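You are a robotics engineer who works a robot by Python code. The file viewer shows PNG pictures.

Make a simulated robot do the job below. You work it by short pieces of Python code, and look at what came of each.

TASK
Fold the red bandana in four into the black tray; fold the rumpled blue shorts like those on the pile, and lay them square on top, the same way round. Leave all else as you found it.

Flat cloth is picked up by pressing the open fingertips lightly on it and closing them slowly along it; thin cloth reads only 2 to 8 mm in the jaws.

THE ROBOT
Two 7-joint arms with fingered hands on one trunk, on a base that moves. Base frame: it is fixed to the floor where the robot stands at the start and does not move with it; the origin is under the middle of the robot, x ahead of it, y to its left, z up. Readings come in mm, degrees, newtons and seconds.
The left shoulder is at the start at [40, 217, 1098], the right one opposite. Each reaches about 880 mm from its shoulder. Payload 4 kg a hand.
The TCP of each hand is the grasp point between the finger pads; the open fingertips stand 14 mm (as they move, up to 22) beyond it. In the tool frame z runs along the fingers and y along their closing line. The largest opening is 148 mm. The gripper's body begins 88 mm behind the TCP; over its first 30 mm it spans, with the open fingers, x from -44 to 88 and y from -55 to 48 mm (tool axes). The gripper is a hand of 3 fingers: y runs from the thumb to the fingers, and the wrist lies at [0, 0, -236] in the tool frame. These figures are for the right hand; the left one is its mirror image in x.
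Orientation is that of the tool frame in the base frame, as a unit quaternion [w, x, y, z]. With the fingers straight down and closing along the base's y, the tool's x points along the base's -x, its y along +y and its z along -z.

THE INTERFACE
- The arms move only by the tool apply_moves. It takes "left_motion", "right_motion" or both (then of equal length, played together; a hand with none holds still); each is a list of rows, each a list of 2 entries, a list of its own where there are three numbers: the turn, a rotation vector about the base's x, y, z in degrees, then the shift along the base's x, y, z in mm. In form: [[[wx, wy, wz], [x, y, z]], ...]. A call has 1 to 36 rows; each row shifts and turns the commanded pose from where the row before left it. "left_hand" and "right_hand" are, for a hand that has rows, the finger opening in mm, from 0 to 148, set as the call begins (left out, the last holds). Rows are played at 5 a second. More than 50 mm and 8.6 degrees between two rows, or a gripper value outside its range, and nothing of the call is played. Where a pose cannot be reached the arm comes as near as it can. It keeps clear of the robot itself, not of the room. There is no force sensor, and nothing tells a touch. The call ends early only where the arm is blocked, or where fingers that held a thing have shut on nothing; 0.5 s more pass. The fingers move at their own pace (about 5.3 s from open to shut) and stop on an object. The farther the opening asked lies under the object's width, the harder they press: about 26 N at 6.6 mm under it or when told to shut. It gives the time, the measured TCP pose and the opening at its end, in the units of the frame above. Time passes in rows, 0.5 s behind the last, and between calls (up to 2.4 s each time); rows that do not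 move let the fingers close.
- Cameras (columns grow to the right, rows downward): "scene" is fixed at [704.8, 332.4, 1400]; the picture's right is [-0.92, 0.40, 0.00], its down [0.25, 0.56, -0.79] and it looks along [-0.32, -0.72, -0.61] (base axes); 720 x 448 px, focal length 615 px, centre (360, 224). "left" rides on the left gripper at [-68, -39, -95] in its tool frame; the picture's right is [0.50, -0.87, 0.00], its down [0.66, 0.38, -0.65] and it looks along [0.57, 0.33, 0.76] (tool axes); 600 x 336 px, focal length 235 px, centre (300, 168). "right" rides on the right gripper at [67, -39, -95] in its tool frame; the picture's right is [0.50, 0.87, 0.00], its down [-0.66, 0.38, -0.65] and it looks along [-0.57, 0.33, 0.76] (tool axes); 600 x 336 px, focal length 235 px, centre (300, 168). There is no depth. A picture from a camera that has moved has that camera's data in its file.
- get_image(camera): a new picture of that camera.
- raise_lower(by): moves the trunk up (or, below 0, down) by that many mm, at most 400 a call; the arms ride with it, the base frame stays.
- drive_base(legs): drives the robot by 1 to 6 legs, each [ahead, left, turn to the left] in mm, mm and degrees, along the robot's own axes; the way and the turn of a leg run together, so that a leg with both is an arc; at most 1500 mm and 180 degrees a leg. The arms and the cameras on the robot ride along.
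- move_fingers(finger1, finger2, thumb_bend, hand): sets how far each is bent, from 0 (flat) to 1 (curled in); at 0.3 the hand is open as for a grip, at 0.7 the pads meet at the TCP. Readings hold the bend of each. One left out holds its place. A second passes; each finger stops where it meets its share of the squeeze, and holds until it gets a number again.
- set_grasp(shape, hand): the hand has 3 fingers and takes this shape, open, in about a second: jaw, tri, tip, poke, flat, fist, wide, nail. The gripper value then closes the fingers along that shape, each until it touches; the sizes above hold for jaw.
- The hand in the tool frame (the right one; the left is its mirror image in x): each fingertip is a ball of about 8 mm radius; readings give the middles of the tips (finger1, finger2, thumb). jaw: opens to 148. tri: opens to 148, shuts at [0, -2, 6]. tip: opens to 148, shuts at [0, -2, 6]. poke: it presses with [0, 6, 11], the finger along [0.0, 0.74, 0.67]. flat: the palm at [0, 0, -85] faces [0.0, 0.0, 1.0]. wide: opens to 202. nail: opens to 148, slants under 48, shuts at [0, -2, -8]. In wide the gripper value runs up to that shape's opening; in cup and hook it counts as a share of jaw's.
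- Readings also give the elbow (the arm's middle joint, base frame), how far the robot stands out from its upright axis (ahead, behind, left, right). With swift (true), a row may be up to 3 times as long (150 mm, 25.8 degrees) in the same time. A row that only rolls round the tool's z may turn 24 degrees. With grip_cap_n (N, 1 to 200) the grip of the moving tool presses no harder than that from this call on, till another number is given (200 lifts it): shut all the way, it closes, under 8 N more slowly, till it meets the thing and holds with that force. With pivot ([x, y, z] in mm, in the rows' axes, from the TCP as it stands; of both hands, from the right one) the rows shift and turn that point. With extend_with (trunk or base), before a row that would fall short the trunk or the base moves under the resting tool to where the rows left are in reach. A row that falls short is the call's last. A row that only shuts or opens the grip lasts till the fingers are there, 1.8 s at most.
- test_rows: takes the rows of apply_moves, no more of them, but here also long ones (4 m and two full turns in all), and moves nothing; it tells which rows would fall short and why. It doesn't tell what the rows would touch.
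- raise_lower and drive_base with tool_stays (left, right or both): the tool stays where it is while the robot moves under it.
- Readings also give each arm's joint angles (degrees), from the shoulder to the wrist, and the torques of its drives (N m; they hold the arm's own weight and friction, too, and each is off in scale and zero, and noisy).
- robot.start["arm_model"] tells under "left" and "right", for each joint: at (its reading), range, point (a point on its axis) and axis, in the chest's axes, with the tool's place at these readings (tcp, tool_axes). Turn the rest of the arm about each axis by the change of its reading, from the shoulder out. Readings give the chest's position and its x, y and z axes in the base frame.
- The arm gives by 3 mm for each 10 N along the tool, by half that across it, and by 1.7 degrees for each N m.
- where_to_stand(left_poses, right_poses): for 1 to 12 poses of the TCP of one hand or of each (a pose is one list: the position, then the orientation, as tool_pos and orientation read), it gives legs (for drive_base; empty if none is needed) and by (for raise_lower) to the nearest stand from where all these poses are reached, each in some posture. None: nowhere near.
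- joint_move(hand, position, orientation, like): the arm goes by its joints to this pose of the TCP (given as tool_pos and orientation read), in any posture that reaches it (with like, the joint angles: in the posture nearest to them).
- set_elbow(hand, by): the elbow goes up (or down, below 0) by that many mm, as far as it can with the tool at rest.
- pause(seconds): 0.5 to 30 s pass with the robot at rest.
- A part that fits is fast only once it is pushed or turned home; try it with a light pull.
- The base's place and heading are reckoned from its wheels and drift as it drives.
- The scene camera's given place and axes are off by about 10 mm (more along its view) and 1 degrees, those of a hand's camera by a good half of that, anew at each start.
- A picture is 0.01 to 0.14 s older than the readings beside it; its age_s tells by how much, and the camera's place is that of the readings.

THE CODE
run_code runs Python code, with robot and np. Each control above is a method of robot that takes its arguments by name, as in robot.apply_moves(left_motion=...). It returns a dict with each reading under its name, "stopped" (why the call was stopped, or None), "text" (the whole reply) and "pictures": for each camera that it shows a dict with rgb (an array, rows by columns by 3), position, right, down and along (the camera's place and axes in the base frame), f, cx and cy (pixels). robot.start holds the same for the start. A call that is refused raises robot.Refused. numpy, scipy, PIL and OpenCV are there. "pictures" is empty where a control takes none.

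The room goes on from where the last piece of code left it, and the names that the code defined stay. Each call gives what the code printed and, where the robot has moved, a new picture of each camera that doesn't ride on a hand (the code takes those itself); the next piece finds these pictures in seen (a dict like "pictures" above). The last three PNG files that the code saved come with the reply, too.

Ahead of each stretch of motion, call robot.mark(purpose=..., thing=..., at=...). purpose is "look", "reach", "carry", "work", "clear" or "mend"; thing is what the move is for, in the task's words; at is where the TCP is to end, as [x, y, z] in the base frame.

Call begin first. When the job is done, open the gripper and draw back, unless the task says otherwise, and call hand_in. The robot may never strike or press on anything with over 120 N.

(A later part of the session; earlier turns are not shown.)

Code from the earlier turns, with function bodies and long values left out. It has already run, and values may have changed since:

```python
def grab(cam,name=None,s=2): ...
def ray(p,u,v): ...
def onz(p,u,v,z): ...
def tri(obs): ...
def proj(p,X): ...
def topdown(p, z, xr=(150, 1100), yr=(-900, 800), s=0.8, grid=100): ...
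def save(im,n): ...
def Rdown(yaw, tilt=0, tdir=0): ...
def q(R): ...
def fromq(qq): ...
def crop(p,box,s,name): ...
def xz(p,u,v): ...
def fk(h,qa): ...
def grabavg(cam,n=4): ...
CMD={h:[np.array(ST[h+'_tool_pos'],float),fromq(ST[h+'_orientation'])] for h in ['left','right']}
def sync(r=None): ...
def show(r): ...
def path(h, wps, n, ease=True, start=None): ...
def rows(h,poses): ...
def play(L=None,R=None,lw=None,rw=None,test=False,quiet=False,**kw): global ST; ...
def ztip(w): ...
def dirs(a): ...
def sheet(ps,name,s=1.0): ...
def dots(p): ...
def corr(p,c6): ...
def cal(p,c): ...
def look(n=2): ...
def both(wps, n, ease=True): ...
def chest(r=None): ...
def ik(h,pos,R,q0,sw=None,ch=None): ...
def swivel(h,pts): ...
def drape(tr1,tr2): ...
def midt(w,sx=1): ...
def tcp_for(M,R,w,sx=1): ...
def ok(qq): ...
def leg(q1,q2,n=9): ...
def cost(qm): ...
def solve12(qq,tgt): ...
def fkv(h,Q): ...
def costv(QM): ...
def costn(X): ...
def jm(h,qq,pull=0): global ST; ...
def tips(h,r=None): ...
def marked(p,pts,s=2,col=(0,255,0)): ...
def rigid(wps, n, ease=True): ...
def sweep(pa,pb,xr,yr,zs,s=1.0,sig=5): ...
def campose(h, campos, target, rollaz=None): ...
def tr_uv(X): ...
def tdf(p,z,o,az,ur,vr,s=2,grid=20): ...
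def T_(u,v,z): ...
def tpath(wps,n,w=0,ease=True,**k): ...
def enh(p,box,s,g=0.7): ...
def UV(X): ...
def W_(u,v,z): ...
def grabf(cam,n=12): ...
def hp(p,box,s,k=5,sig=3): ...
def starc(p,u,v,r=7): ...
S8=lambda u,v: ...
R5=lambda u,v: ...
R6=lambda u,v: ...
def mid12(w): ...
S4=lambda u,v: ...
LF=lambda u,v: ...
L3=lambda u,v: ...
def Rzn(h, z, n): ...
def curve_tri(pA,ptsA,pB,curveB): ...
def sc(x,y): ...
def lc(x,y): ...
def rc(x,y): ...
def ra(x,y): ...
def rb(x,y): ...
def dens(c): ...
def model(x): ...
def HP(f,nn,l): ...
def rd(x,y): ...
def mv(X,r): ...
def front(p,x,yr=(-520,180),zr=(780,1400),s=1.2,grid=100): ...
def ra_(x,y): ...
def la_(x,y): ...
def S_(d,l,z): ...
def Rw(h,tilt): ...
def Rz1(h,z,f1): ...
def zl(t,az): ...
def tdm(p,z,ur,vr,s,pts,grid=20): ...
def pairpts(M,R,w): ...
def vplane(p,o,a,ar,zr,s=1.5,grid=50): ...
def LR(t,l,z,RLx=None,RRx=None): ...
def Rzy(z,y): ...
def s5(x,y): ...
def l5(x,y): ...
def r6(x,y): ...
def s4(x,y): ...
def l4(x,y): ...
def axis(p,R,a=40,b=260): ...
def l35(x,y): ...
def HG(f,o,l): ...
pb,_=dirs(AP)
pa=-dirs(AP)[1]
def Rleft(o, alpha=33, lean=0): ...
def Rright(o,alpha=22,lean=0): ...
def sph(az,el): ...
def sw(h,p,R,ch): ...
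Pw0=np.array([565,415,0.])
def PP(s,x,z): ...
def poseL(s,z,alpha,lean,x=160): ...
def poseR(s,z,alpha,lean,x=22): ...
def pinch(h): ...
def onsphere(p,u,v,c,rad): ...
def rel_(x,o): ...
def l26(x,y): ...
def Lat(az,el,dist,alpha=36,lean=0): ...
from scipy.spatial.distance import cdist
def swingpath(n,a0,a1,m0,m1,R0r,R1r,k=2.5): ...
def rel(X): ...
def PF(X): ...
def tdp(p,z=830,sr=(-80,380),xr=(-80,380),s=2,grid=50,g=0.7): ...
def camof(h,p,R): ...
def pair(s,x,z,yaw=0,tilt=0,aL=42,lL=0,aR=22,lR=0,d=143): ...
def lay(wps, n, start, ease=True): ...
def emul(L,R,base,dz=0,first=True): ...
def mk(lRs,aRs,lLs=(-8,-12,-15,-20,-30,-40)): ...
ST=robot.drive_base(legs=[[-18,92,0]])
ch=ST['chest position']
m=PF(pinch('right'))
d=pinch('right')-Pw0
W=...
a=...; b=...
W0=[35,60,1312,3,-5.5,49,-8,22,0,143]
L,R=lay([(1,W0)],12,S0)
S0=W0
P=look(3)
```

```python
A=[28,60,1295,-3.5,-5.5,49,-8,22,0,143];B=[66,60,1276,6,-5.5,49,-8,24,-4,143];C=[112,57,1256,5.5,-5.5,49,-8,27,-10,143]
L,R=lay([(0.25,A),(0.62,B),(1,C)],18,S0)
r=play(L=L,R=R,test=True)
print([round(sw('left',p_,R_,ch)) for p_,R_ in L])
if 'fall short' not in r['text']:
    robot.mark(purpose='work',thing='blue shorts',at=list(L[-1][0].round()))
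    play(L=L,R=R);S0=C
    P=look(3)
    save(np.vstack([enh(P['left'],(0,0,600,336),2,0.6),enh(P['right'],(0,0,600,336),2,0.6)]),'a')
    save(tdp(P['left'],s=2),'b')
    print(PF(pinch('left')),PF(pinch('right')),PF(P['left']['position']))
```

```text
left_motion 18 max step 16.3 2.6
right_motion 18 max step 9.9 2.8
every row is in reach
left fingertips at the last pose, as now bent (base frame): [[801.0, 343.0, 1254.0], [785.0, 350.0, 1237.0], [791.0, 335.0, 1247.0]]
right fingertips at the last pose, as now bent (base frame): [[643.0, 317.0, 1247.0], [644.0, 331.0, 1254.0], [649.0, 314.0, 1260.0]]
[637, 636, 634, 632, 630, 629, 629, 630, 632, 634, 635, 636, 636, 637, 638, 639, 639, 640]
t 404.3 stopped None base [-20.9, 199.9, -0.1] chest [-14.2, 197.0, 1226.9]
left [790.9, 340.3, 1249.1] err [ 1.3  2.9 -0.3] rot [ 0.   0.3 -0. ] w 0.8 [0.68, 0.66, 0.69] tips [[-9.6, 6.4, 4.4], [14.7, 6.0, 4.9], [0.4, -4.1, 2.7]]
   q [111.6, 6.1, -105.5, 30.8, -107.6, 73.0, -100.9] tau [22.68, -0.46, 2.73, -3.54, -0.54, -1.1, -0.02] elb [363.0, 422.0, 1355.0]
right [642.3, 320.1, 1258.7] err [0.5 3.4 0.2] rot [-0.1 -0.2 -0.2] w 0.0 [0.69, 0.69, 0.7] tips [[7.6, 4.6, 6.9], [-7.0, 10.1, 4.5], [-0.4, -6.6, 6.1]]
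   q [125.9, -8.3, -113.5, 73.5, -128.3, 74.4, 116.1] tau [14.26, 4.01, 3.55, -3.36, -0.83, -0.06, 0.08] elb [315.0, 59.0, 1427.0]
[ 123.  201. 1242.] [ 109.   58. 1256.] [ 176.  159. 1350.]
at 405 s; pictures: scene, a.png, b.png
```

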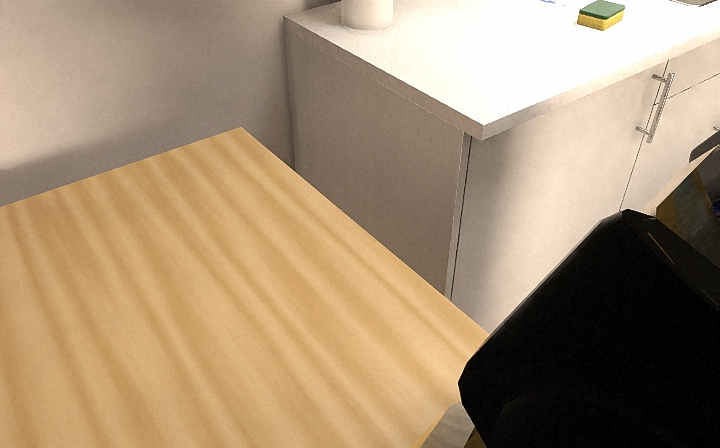

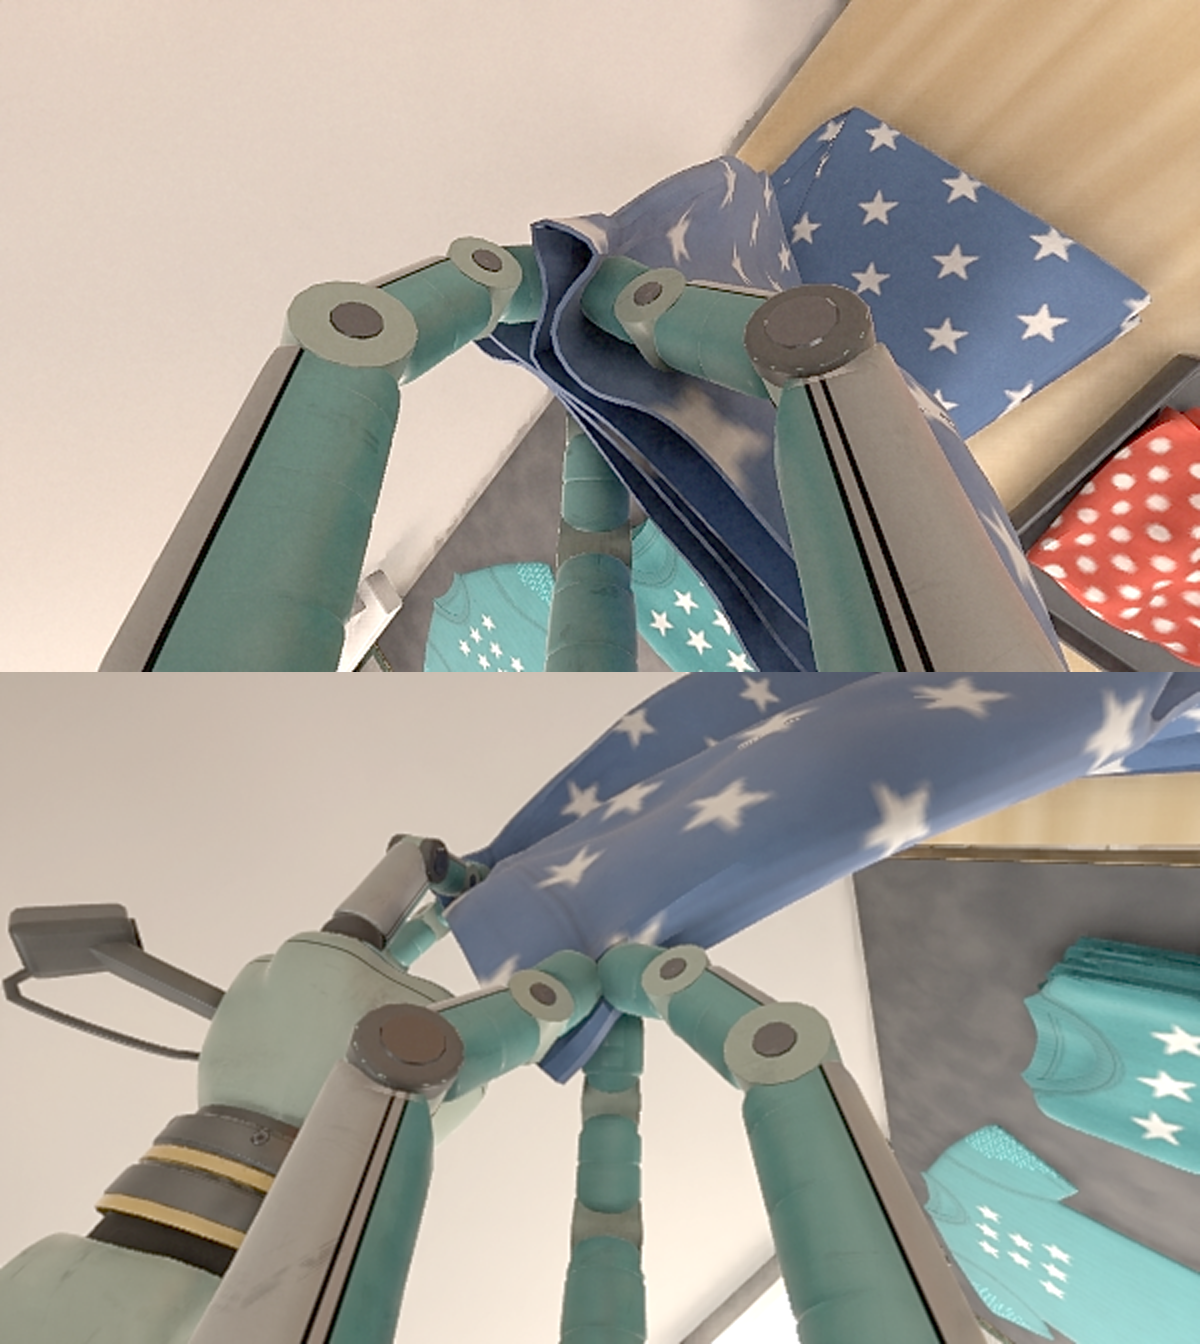

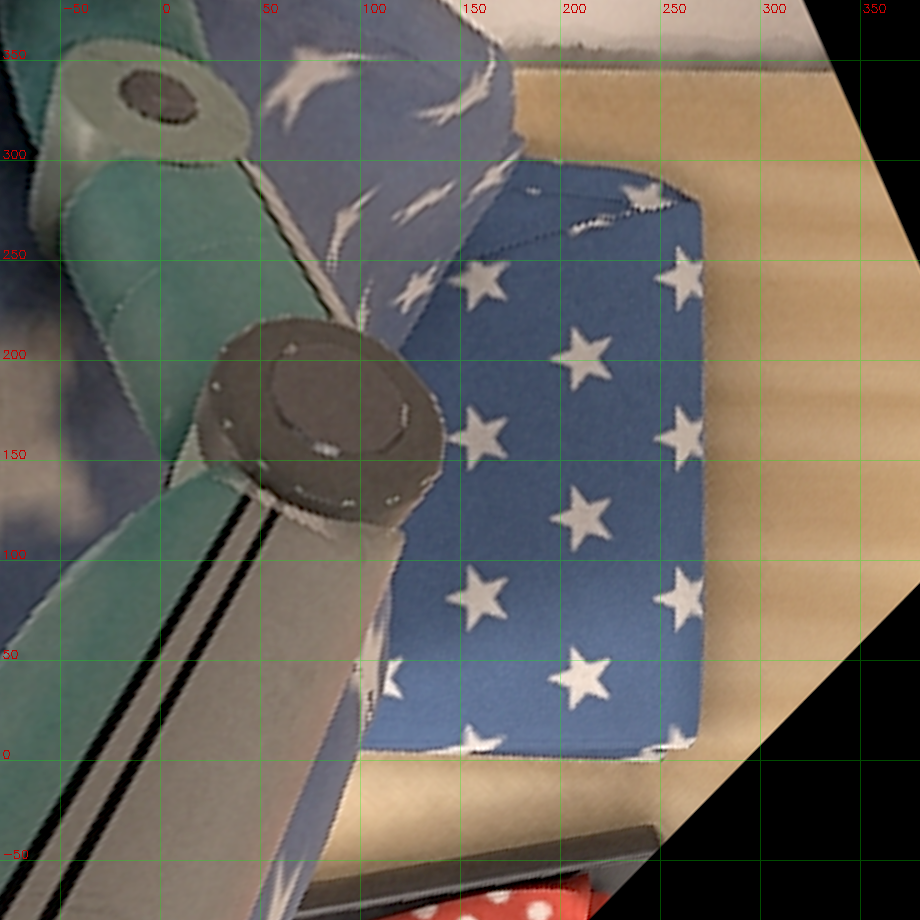

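```python
save(enh(P['right'],(420,0,600,110),7,0.6),'a')
save(tdp(P['right'],s=2,sr=(-100,200),xr=(-50,350)),'b')
print(PF(P['right']['position']))
```

```text
[ 169.  -53. 1289.]
at 405 s; pictures: a.png, b.png
```

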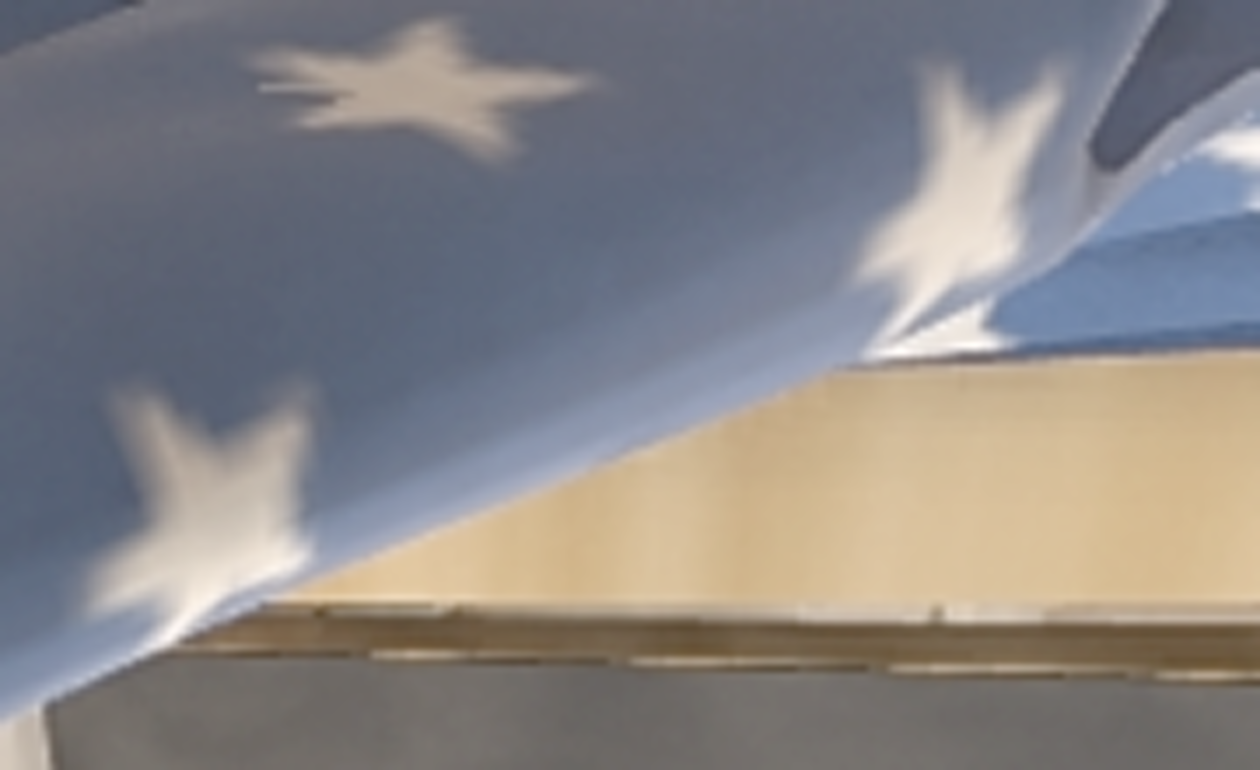

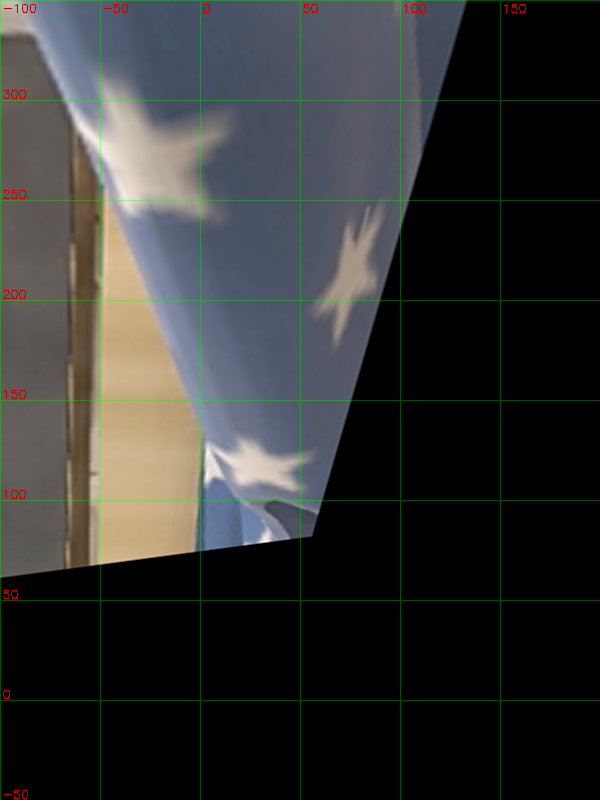

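```python
D1=[168,54,1228,5,-5,48,-18,32,-19,143]
a,b=pair(*D1);c=camof('right',*b);print([proj(c,PP(*q))[0].round() for q in [(70,30,830),(0,0,830),(120,20,830)]],cdist(axis(*a),axis(*b)).min().round())
L,R=lay([(1,D1)],8,S0)
r=play(L=L,R=R,test=True)
print([round(sw('left',p_,R_,ch)) for p_,R_ in L])
if 'fall short' not in r['text']:
    robot.mark(purpose='work',thing='blue shorts',at=list(L[-1][0].round()))
    play(L=L,R=R);S0=D1
    P=look(3)
    save(np.vstack([enh(P['left'],(0,0,600,336),2,0.6),enh(P['right'],(0,0,600,336),2,0.6)]),'a')
    save(np.hstack([tdp(P['right'],s=2,sr=(-60,250),xr=(-50,350)),tdp(P['left'],s=2,sr=(50,350),xr=(-50,350))]),'b')
    print(PF(pinch('left')),PF(pinch('right')),PF(P['right']['position']))
```

```text
[array([578.,  99.]), array([600., 151.]), array([601.,  57.])] 110.0
left_motion 8 max step 9.4 1.6
right_motion 8 max step 9.7 1.6
every row is in reach
left fingertips at the last pose, as now bent (base frame): [[811.0, 292.0, 1227.0], [795.0, 295.0, 1209.0], [801.0, 282.0, 1221.0]]
right fingertips at the last pose, as now bent (base frame): [[653.0, 261.0, 1221.0], [655.0, 276.0, 1226.0], [660.0, 260.0, 1233.0]]
[640, 640, 640, 641, 641, 641, 642, 642]
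t 407.2 stopped None base [-20.9, 199.9, -0.1] chest [-14.1, 196.6, 1226.9]
left [800.9, 286.6, 1222.4] err [ 0.8  1.7 -0.8] rot [-0.1  0.2 -0. ] w 0.9 [0.68, 0.66, 0.69] tips [[-9.6, 6.4, 4.4], [13.3, 5.9, 5.6], [0.4, -4.1, 2.7]]
   q [107.7, 3.1, -101.6, 29.3, -106.0, 66.8, -91.1] tau [24.22, 0.64, 2.62, -2.8, -0.58, -1.18, 0.06] elb [370.0, 403.0, 1333.0]
right [652.8, 264.9, 1231.6] err [0.2 2.8 0.3] rot [ 0.1 -0.1  0.3] w 0.0 [0.69, 0.69, 0.7] tips [[7.3, 4.6, 8.0], [-7.1, 8.9, 4.4], [-0.4, -6.6, 6.1]]
   q [125.6, -4.4, -117.6, 77.2, -126.9, 75.2, 108.0] tau [15.16, 3.41, 3.61, -3.5, -0.67, 0.0, 0.01] elb [321.0, 34.0, 1427.0]
[ 179.  197. 1215.] [ 165.   55. 1228.] [ 220.  -52. 1280.]
at 408 s; pictures: scene, a.png, b.png
```

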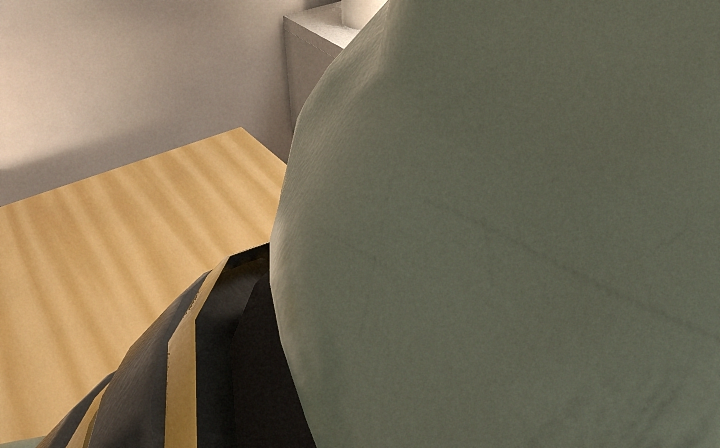

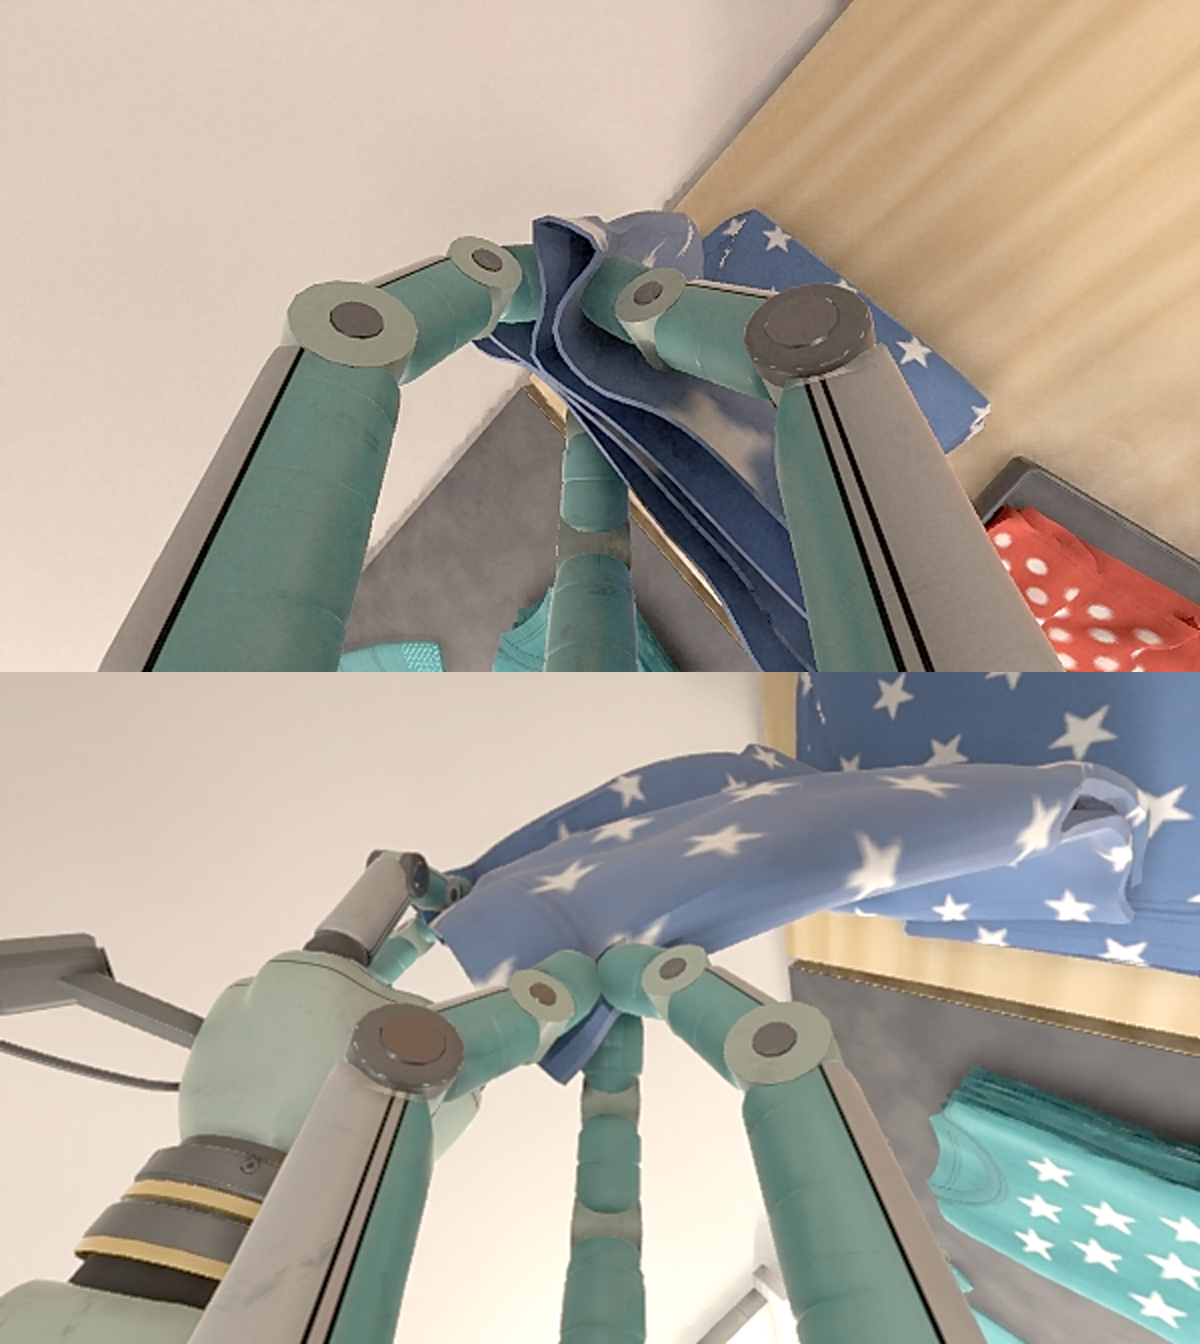

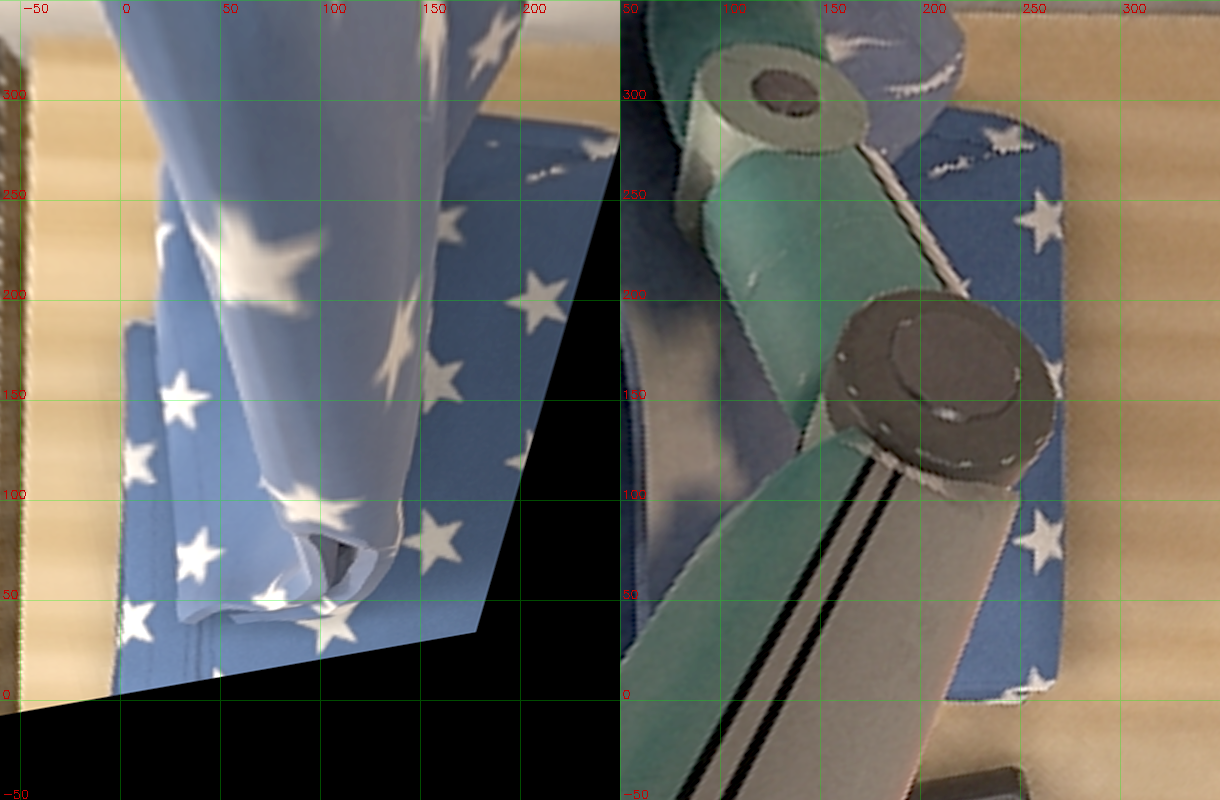

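```python
for D2 in ([208,64,1229,8,-5,48,-26,30,-19,143],[208,64,1229,8,-5,50,-30,28,-17,143],[208,64,1229,8,-5,52,-30,26,-15,143]):
    a,b=pair(*D2);c=camof('right',*b);print(round(sw('left',*a,ch)),[proj(c,PP(*q))[0].round() for q in [(70,45,830),(70,240,830),(120,20,830)]],cdist(axis(*a),axis(*b)).min().round())
    L,R=lay([(1,D2)],8,S0)
    r=play(L=L,R=R,test=True)
```

```text
660 [array([588., 129.]), array([441., 121.]), array([629.,  90.])] 112.0
left_motion 8 max step 7.4 1.3
right_motion 8 max step 6.4 0.5
left hand would fall short: row 4, 5, 6, 7 (row 4: the arm is stretched; short by 6.0 mm and 1.0 degrees; no clear posture reaches the last pose from here; it does with the base 71.0 mm ahead and -71.0 to the left; with extend_with the robot looks for a place from which the rows are in reach)
left fingertips at the last pose, as now bent (base frame): [[831.0, 249.0, 1228.0], [817.0, 250.0, 1210.0], [821.0, 239.0, 1224.0]]
right fingertips at the last pose, as now bent (base frame): [[673.0, 224.0, 1222.0], [675.0, 239.0, 1227.0], [679.0, 223.0, 1234.0]]
650 [array([607., 120.]), array([451., 113.]), array([654.,  77.])] 109.0
left_motion 8 max step 7.3 1.9
right_motion 8 max step 6.5 0.7
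left hand would fall short: row 8 (row 8: the arm is stretched; short by 4.0 mm and 1.0 degrees; no clear posture reaches the last pose from here; it does with the base 71.0 mm ahead and -71.0 to the left; with extend_with the robot looks for a place from which the rows are in reach)
left fingertips at the last pose, as now bent (base frame): [[831.0, 250.0, 1228.0], [817.0, 249.0, 1210.0], [821.0, 239.0, 1224.0]]
right fingertips at the last pose, as now bent (base frame): [[673.0, 224.0, 1222.0], [675.0, 239.0, 1228.0], [679.0, 223.0, 1234.0]]
644 [array([630., 110.]), array([462., 105.]), array([683.,  64.])] 105.0
left_motion 8 max step 7.3 1.9
right_motion 8 max step 6.5 1.1
every row is in reach
left fingertips at the last pose, as now bent (base frame): [[830.0, 250.0, 1228.0], [817.0, 250.0, 1210.0], [821.0, 239.0, 1224.0]]
right fingertips at the last pose, as now bent (base frame): [[673.0, 225.0, 1221.0], [675.0, 239.0, 1228.0], [679.0, 223.0, 1233.0]]
at 408 s; pictures: scene
```

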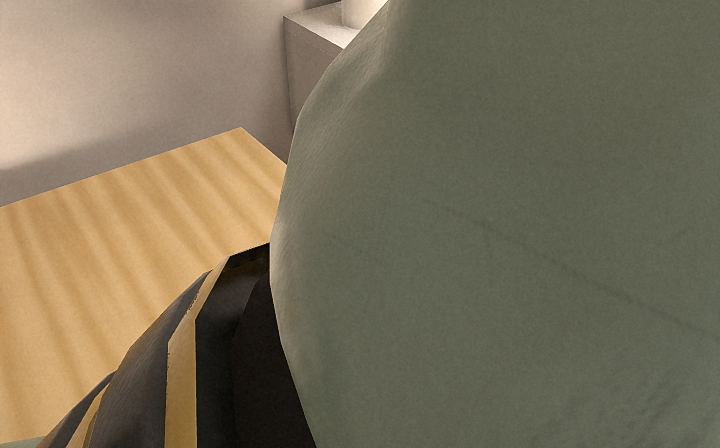

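```python
D2=[206,37,1227,4.2,-2.5,47,-22,32,-18,143]
a,b=pair(*D2);c=camof('right',*b);print(round(sw('left',*a,ch)),[proj(c,PP(*q))[0].round() for q in [(70,45,830),(70,240,830),(120,20,830)]],cdist(axis(*a),axis(*b)).min().round())
L,R=lay([(1,D2)],8,S0)
r=play(L=L,R=R,test=True)
def view():
    global P
    P=look(3)
    save(np.vstack([enh(P['left'],(0,0,600,336),2,0.6),enh(P['right'],(0,0,600,336),2,0.6)]),'a')
    save(np.hstack([tdp(P['right'],s=2,sr=(-60,330),xr=(-50,350)),tdp(P['left'],s=2,sr=(-60,330),xr=(-50,350))]),'b')
    print(PF(pinch('left')),PF(pinch('right')),PF(P['right']['position']),PF(P['left']['position']))
if 'fall short' not in r['text']:
    robot.mark(purpose='work',thing='blue shorts',at=list(L[-1][0].round()))
    play(L=L,R=R);S0=D2
    view()
```

```text
634 [array([557., 121.]), array([428., 112.]), array([594.,  85.])] 113.0
left_motion 8 max step 6.2 0.7
right_motion 8 max step 6.6 0.4
every row is in reach
left fingertips at the last pose, as now bent (base frame): [[803.0, 254.0, 1232.0], [789.0, 255.0, 1215.0], [794.0, 243.0, 1227.0]]
right fingertips at the last pose, as now bent (base frame): [[646.0, 219.0, 1220.0], [648.0, 234.0, 1226.0], [653.0, 219.0, 1232.0]]
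t 409.9 stopped None base [-20.9, 199.9, -0.1] chest [-14.1, 196.2, 1226.9]
left [792.5, 248.8, 1227.9] err [-0.1  2.3 -0.7] rot [-0.1  0.1 -0.1] w 0.9 [0.68, 0.66, 0.69] tips [[-9.6, 6.4, 4.4], [14.4, 7.3, 6.3], [0.4, -4.1, 2.7]]
   q [108.7, 4.1, -102.0, 38.4, -109.1, 63.2, -77.8] tau [24.22, 0.83, 3.66, -2.99, -0.67, -1.1, 0.06] elb [368.0, 409.0, 1339.0]
right [645.3, 223.8, 1230.1] err [0.1 2.8 0.1] rot [-0.2  0.3  0. ] w 0.0 [0.69, 0.69, 0.7] tips [[7.3, 4.6, 8.0], [-6.2, 9.7, 5.7], [-0.4, -6.6, 6.1]]
   q [127.0, 2.7, -118.4, 88.1, -132.6, 74.3, 114.4] tau [15.01, 2.36, 3.74, -3.29, -0.8, 0.02, 0.04] elb [320.0, -12.0, 1437.0]
[ 214.  180. 1220.] [ 203.   38. 1227.] [ 260.  -71. 1274.] [ 240.  139. 1337.]
at 410 s; pictures: scene, a.png, b.png
```

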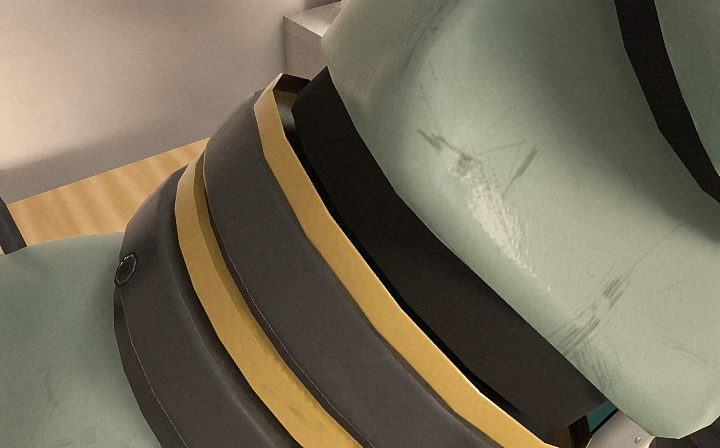

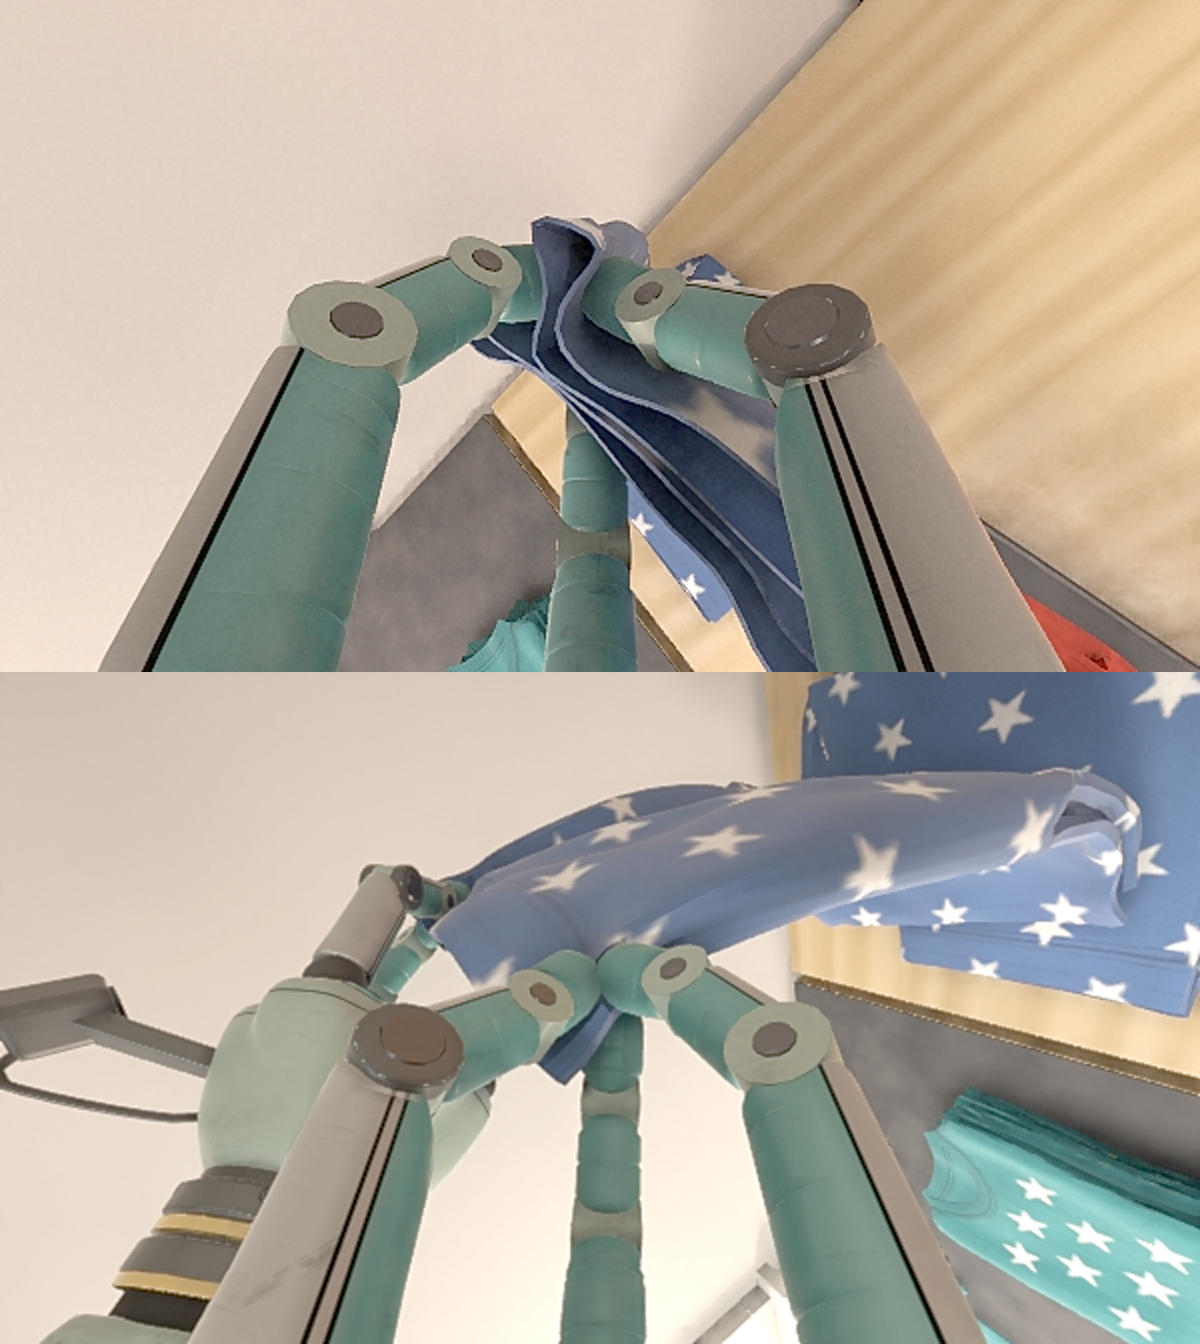

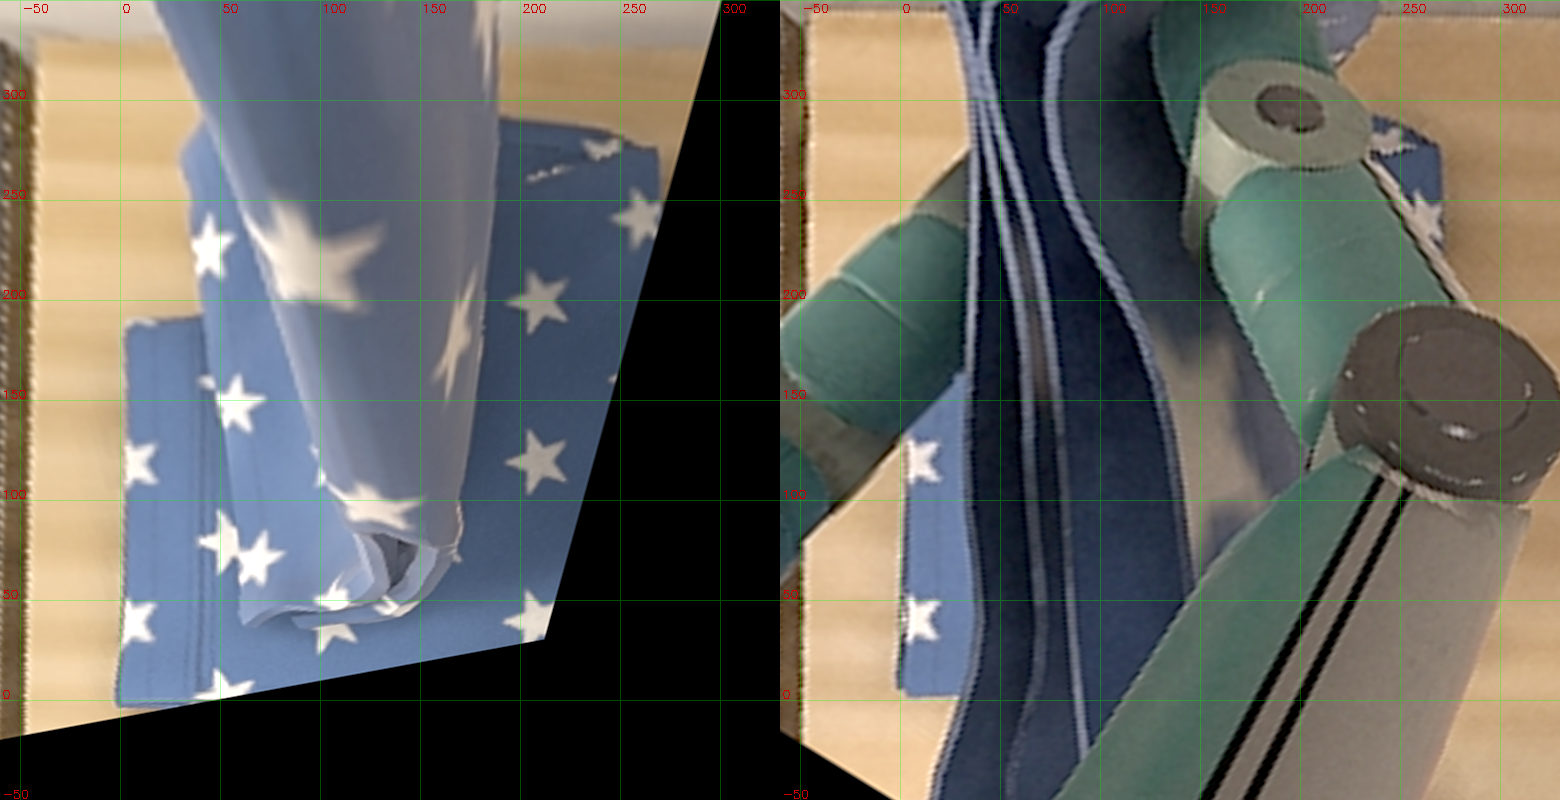

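```python
D3=[204,23,1226,9,0,46,-24,32,-18,143]
a,b=pair(*D3);print(round(sw('left',*a,ch)),cdist(axis(*a),axis(*b)).min().round())
L,R=lay([(1,D3)],6,S0)
r=play(L=L,R=R,test=True)
if 'fall short' not in r['text']:
    robot.mark(purpose='work',thing='blue shorts',at=list(L[-1][0].round()))
    play(L=L,R=R);S0=D3
    view()
```

```text
618 116.0
left_motion 6 max step 4.0 1.2
right_motion 6 max step 3.0 1.1
every row is in reach
left fingertips at the last pose, as now bent (base frame): [[791.0, 240.0, 1238.0], [777.0, 243.0, 1219.0], [781.0, 230.0, 1232.0]]
right fingertips at the last pose, as now bent (base frame): [[632.0, 218.0, 1219.0], [634.0, 234.0, 1224.0], [638.0, 217.0, 1231.0]]
t 412.5 stopped None base [-20.9, 199.9, -0.1] chest [-14.3, 196.6, 1227.2]
left [779.0, 236.5, 1233.1] err [-0.8  3.2 -0.9] rot [ 0.1 -0.1 -0. ] w 0.9 [0.68, 0.66, 0.69] tips [[-9.6, 6.4, 4.4], [14.4, 7.3, 6.3], [0.4, -4.1, 2.7]]
   q [109.2, 8.9, -100.5, 48.8, -110.0, 59.3, -74.2] tau [22.88, 0.36, 5.06, -2.81, -0.6, -1.11, 0.09] elb [366.0, 439.0, 1343.0]
right [630.7, 223.1, 1229.8] err [-0.   3.1  1. ] rot [-0.   0.2  0.2] w 0.0 [0.69, 0.69, 0.7] tips [[7.3, 4.6, 8.0], [-6.2, 9.7, 5.7], [-0.4, -6.6, 6.1]]
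   q [129.2, 0.2, -120.7, 91.3, -135.4, 78.7, 122.0] tau [14.14, 2.99, 3.44, -3.67, -0.77, 0.05, -0.01] elb [312.0, 3.0, 1447.0]
[ 223.  164. 1225.] [ 201.   24. 1227.] [ 248.  -91. 1269.] [ 241.  119. 1342.]
at 412 s; pictures: scene, a.png, b.png
```

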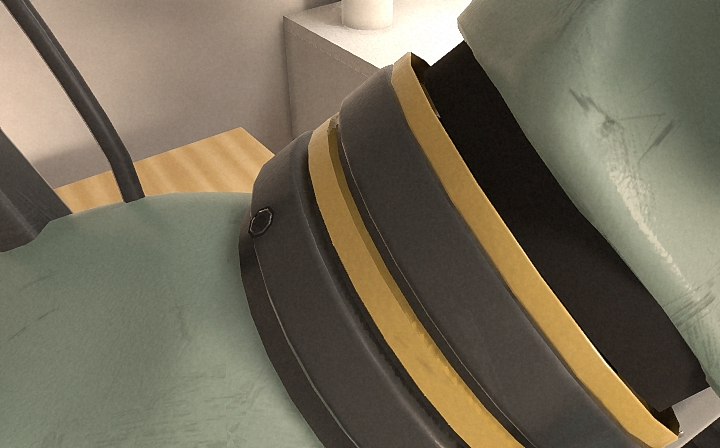

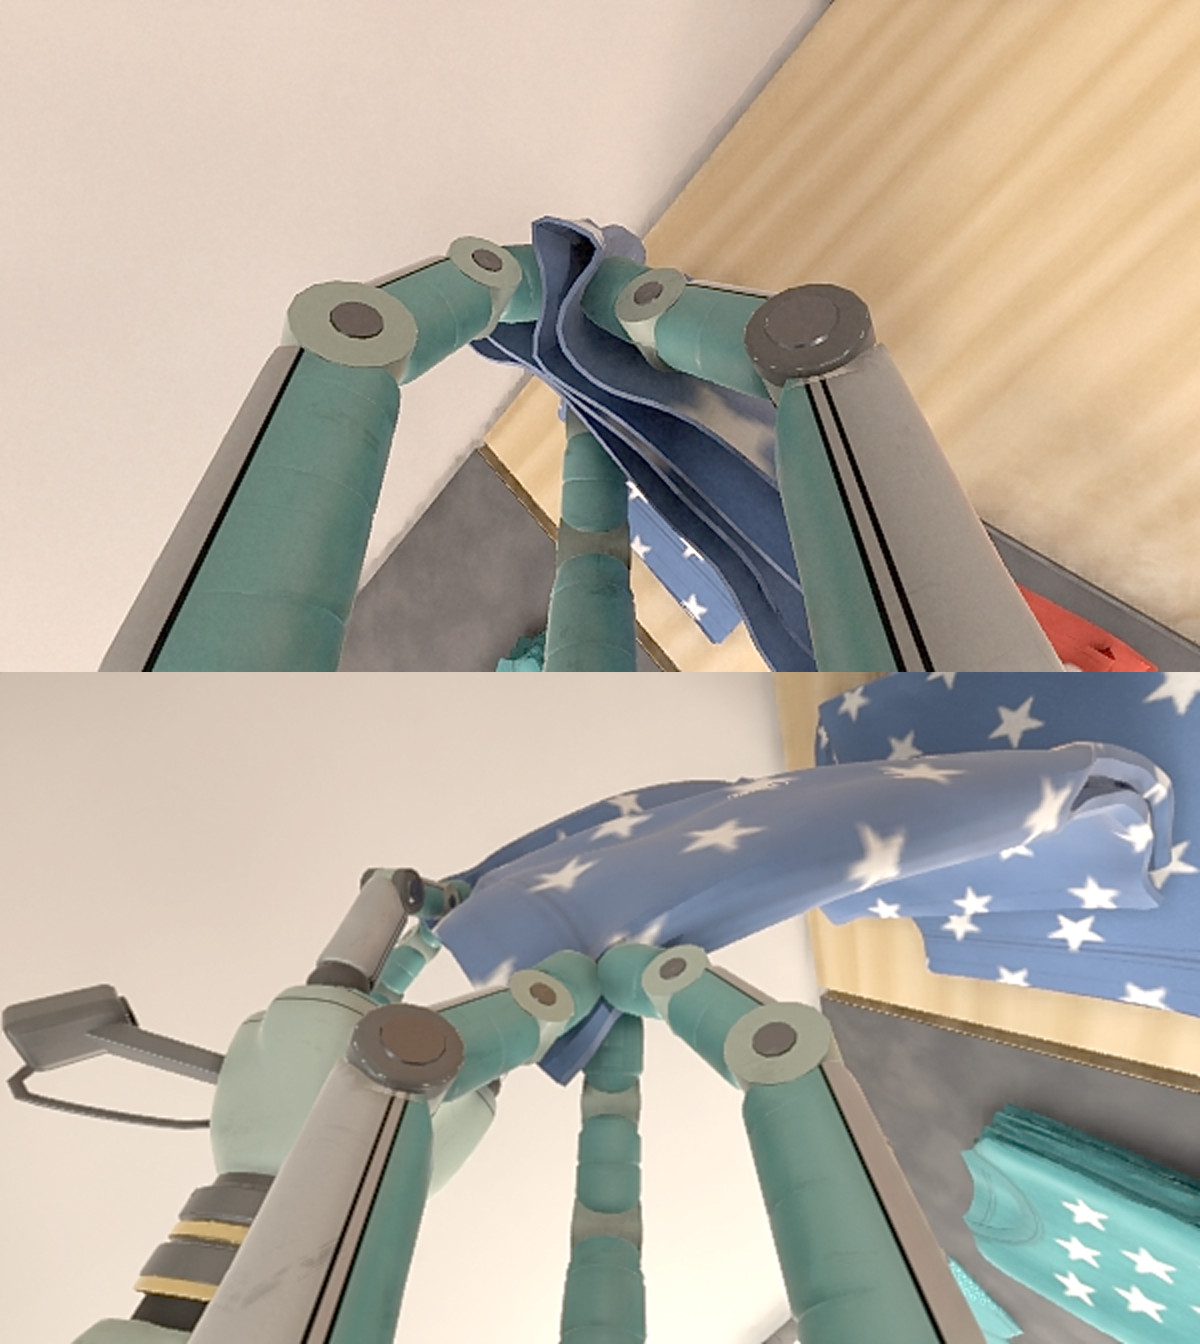

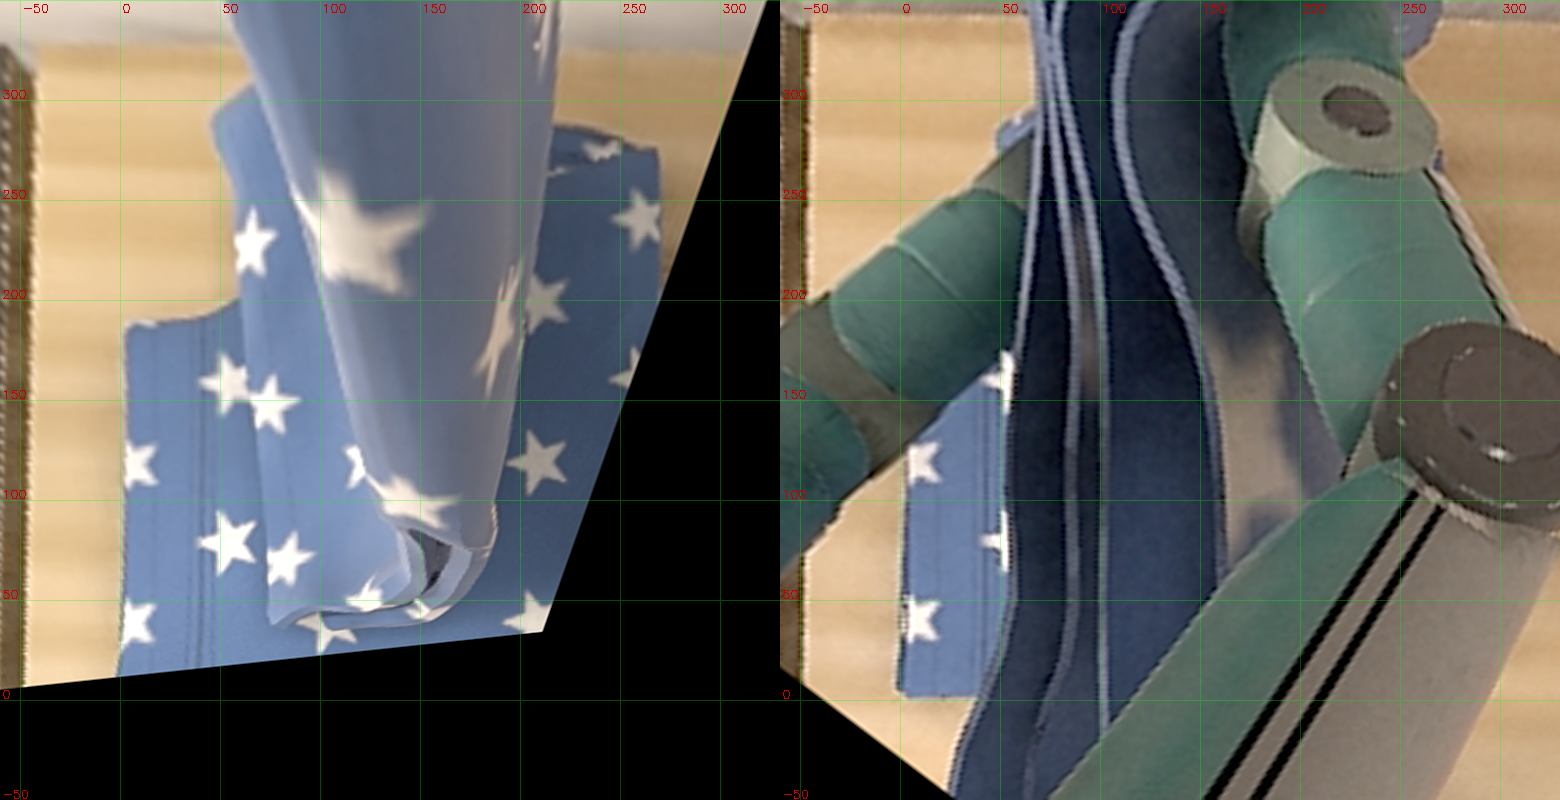

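```python
D4=[184,0,1224,16.5,0.5,45,-24,32,-18,143]
a,b=pair(*D4);print(round(sw('left',*a,ch)),cdist(axis(*a),axis(*b)).min().round())
L,R=lay([(1,D4)],7,S0)
r=play(L=L,R=R,test=True)
if 'fall short' not in r['text']:
    robot.mark(purpose='work',thing='blue shorts',at=list(L[-1][0].round()))
    play(L=L,R=R);S0=D4
    view()
```

```text
599 118.0
left_motion 7 max step 5.0 1.4
right_motion 7 max step 5.7 1.4
every row is in reach
left fingertips at the last pose, as now bent (base frame): [[764.0, 233.0, 1237.0], [751.0, 238.0, 1219.0], [753.0, 225.0, 1232.0]]
right fingertips at the last pose, as now bent (base frame): [[604.0, 233.0, 1217.0], [608.0, 248.0, 1222.0], [610.0, 231.0, 1229.0]]
t 414.5 stopped None base [-20.9, 199.9, -0.1] chest [-14.4, 196.9, 1227.2]
left [752.4, 232.2, 1232.2] err [-0.4  3.8 -1. ] rot [ 0.1 -0.1  0.3] w 0.9 [0.68, 0.66, 0.69] tips [[-9.6, 6.4, 4.4], [14.4, 7.3, 6.3], [0.4, -4.1, 2.7]]
   q [109.5, 14.4, -98.5, 58.4, -107.7, 58.3, -77.9] tau [22.12, -0.9, 5.55, -2.56, -0.46, -0.98, 0.07] elb [361.0, 474.0, 1344.0]
right [603.6, 237.9, 1227.3] err [0.3 3.3 0.6] rot [-0.1  0.   0.1] w 0.0 [0.69, 0.69, 0.7] tips [[7.3, 4.6, 8.0], [-6.1, 9.7, 5.0], [-0.4, -6.6, 6.1]]
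   q [131.2, -6.3, -121.1, 90.2, -133.3, 87.7, 125.6] tau [12.79, 3.51, 2.94, -4.08, -0.82, 0.13, 0.03] elb [300.0, 44.0, 1454.0]
[ 221.  138. 1224.] [1.810e+02 1.000e+00 1.225e+03] [ 212. -120. 1265.] [ 233.   91. 1341.]
at 415 s; pictures: scene, a.png, b.png
```

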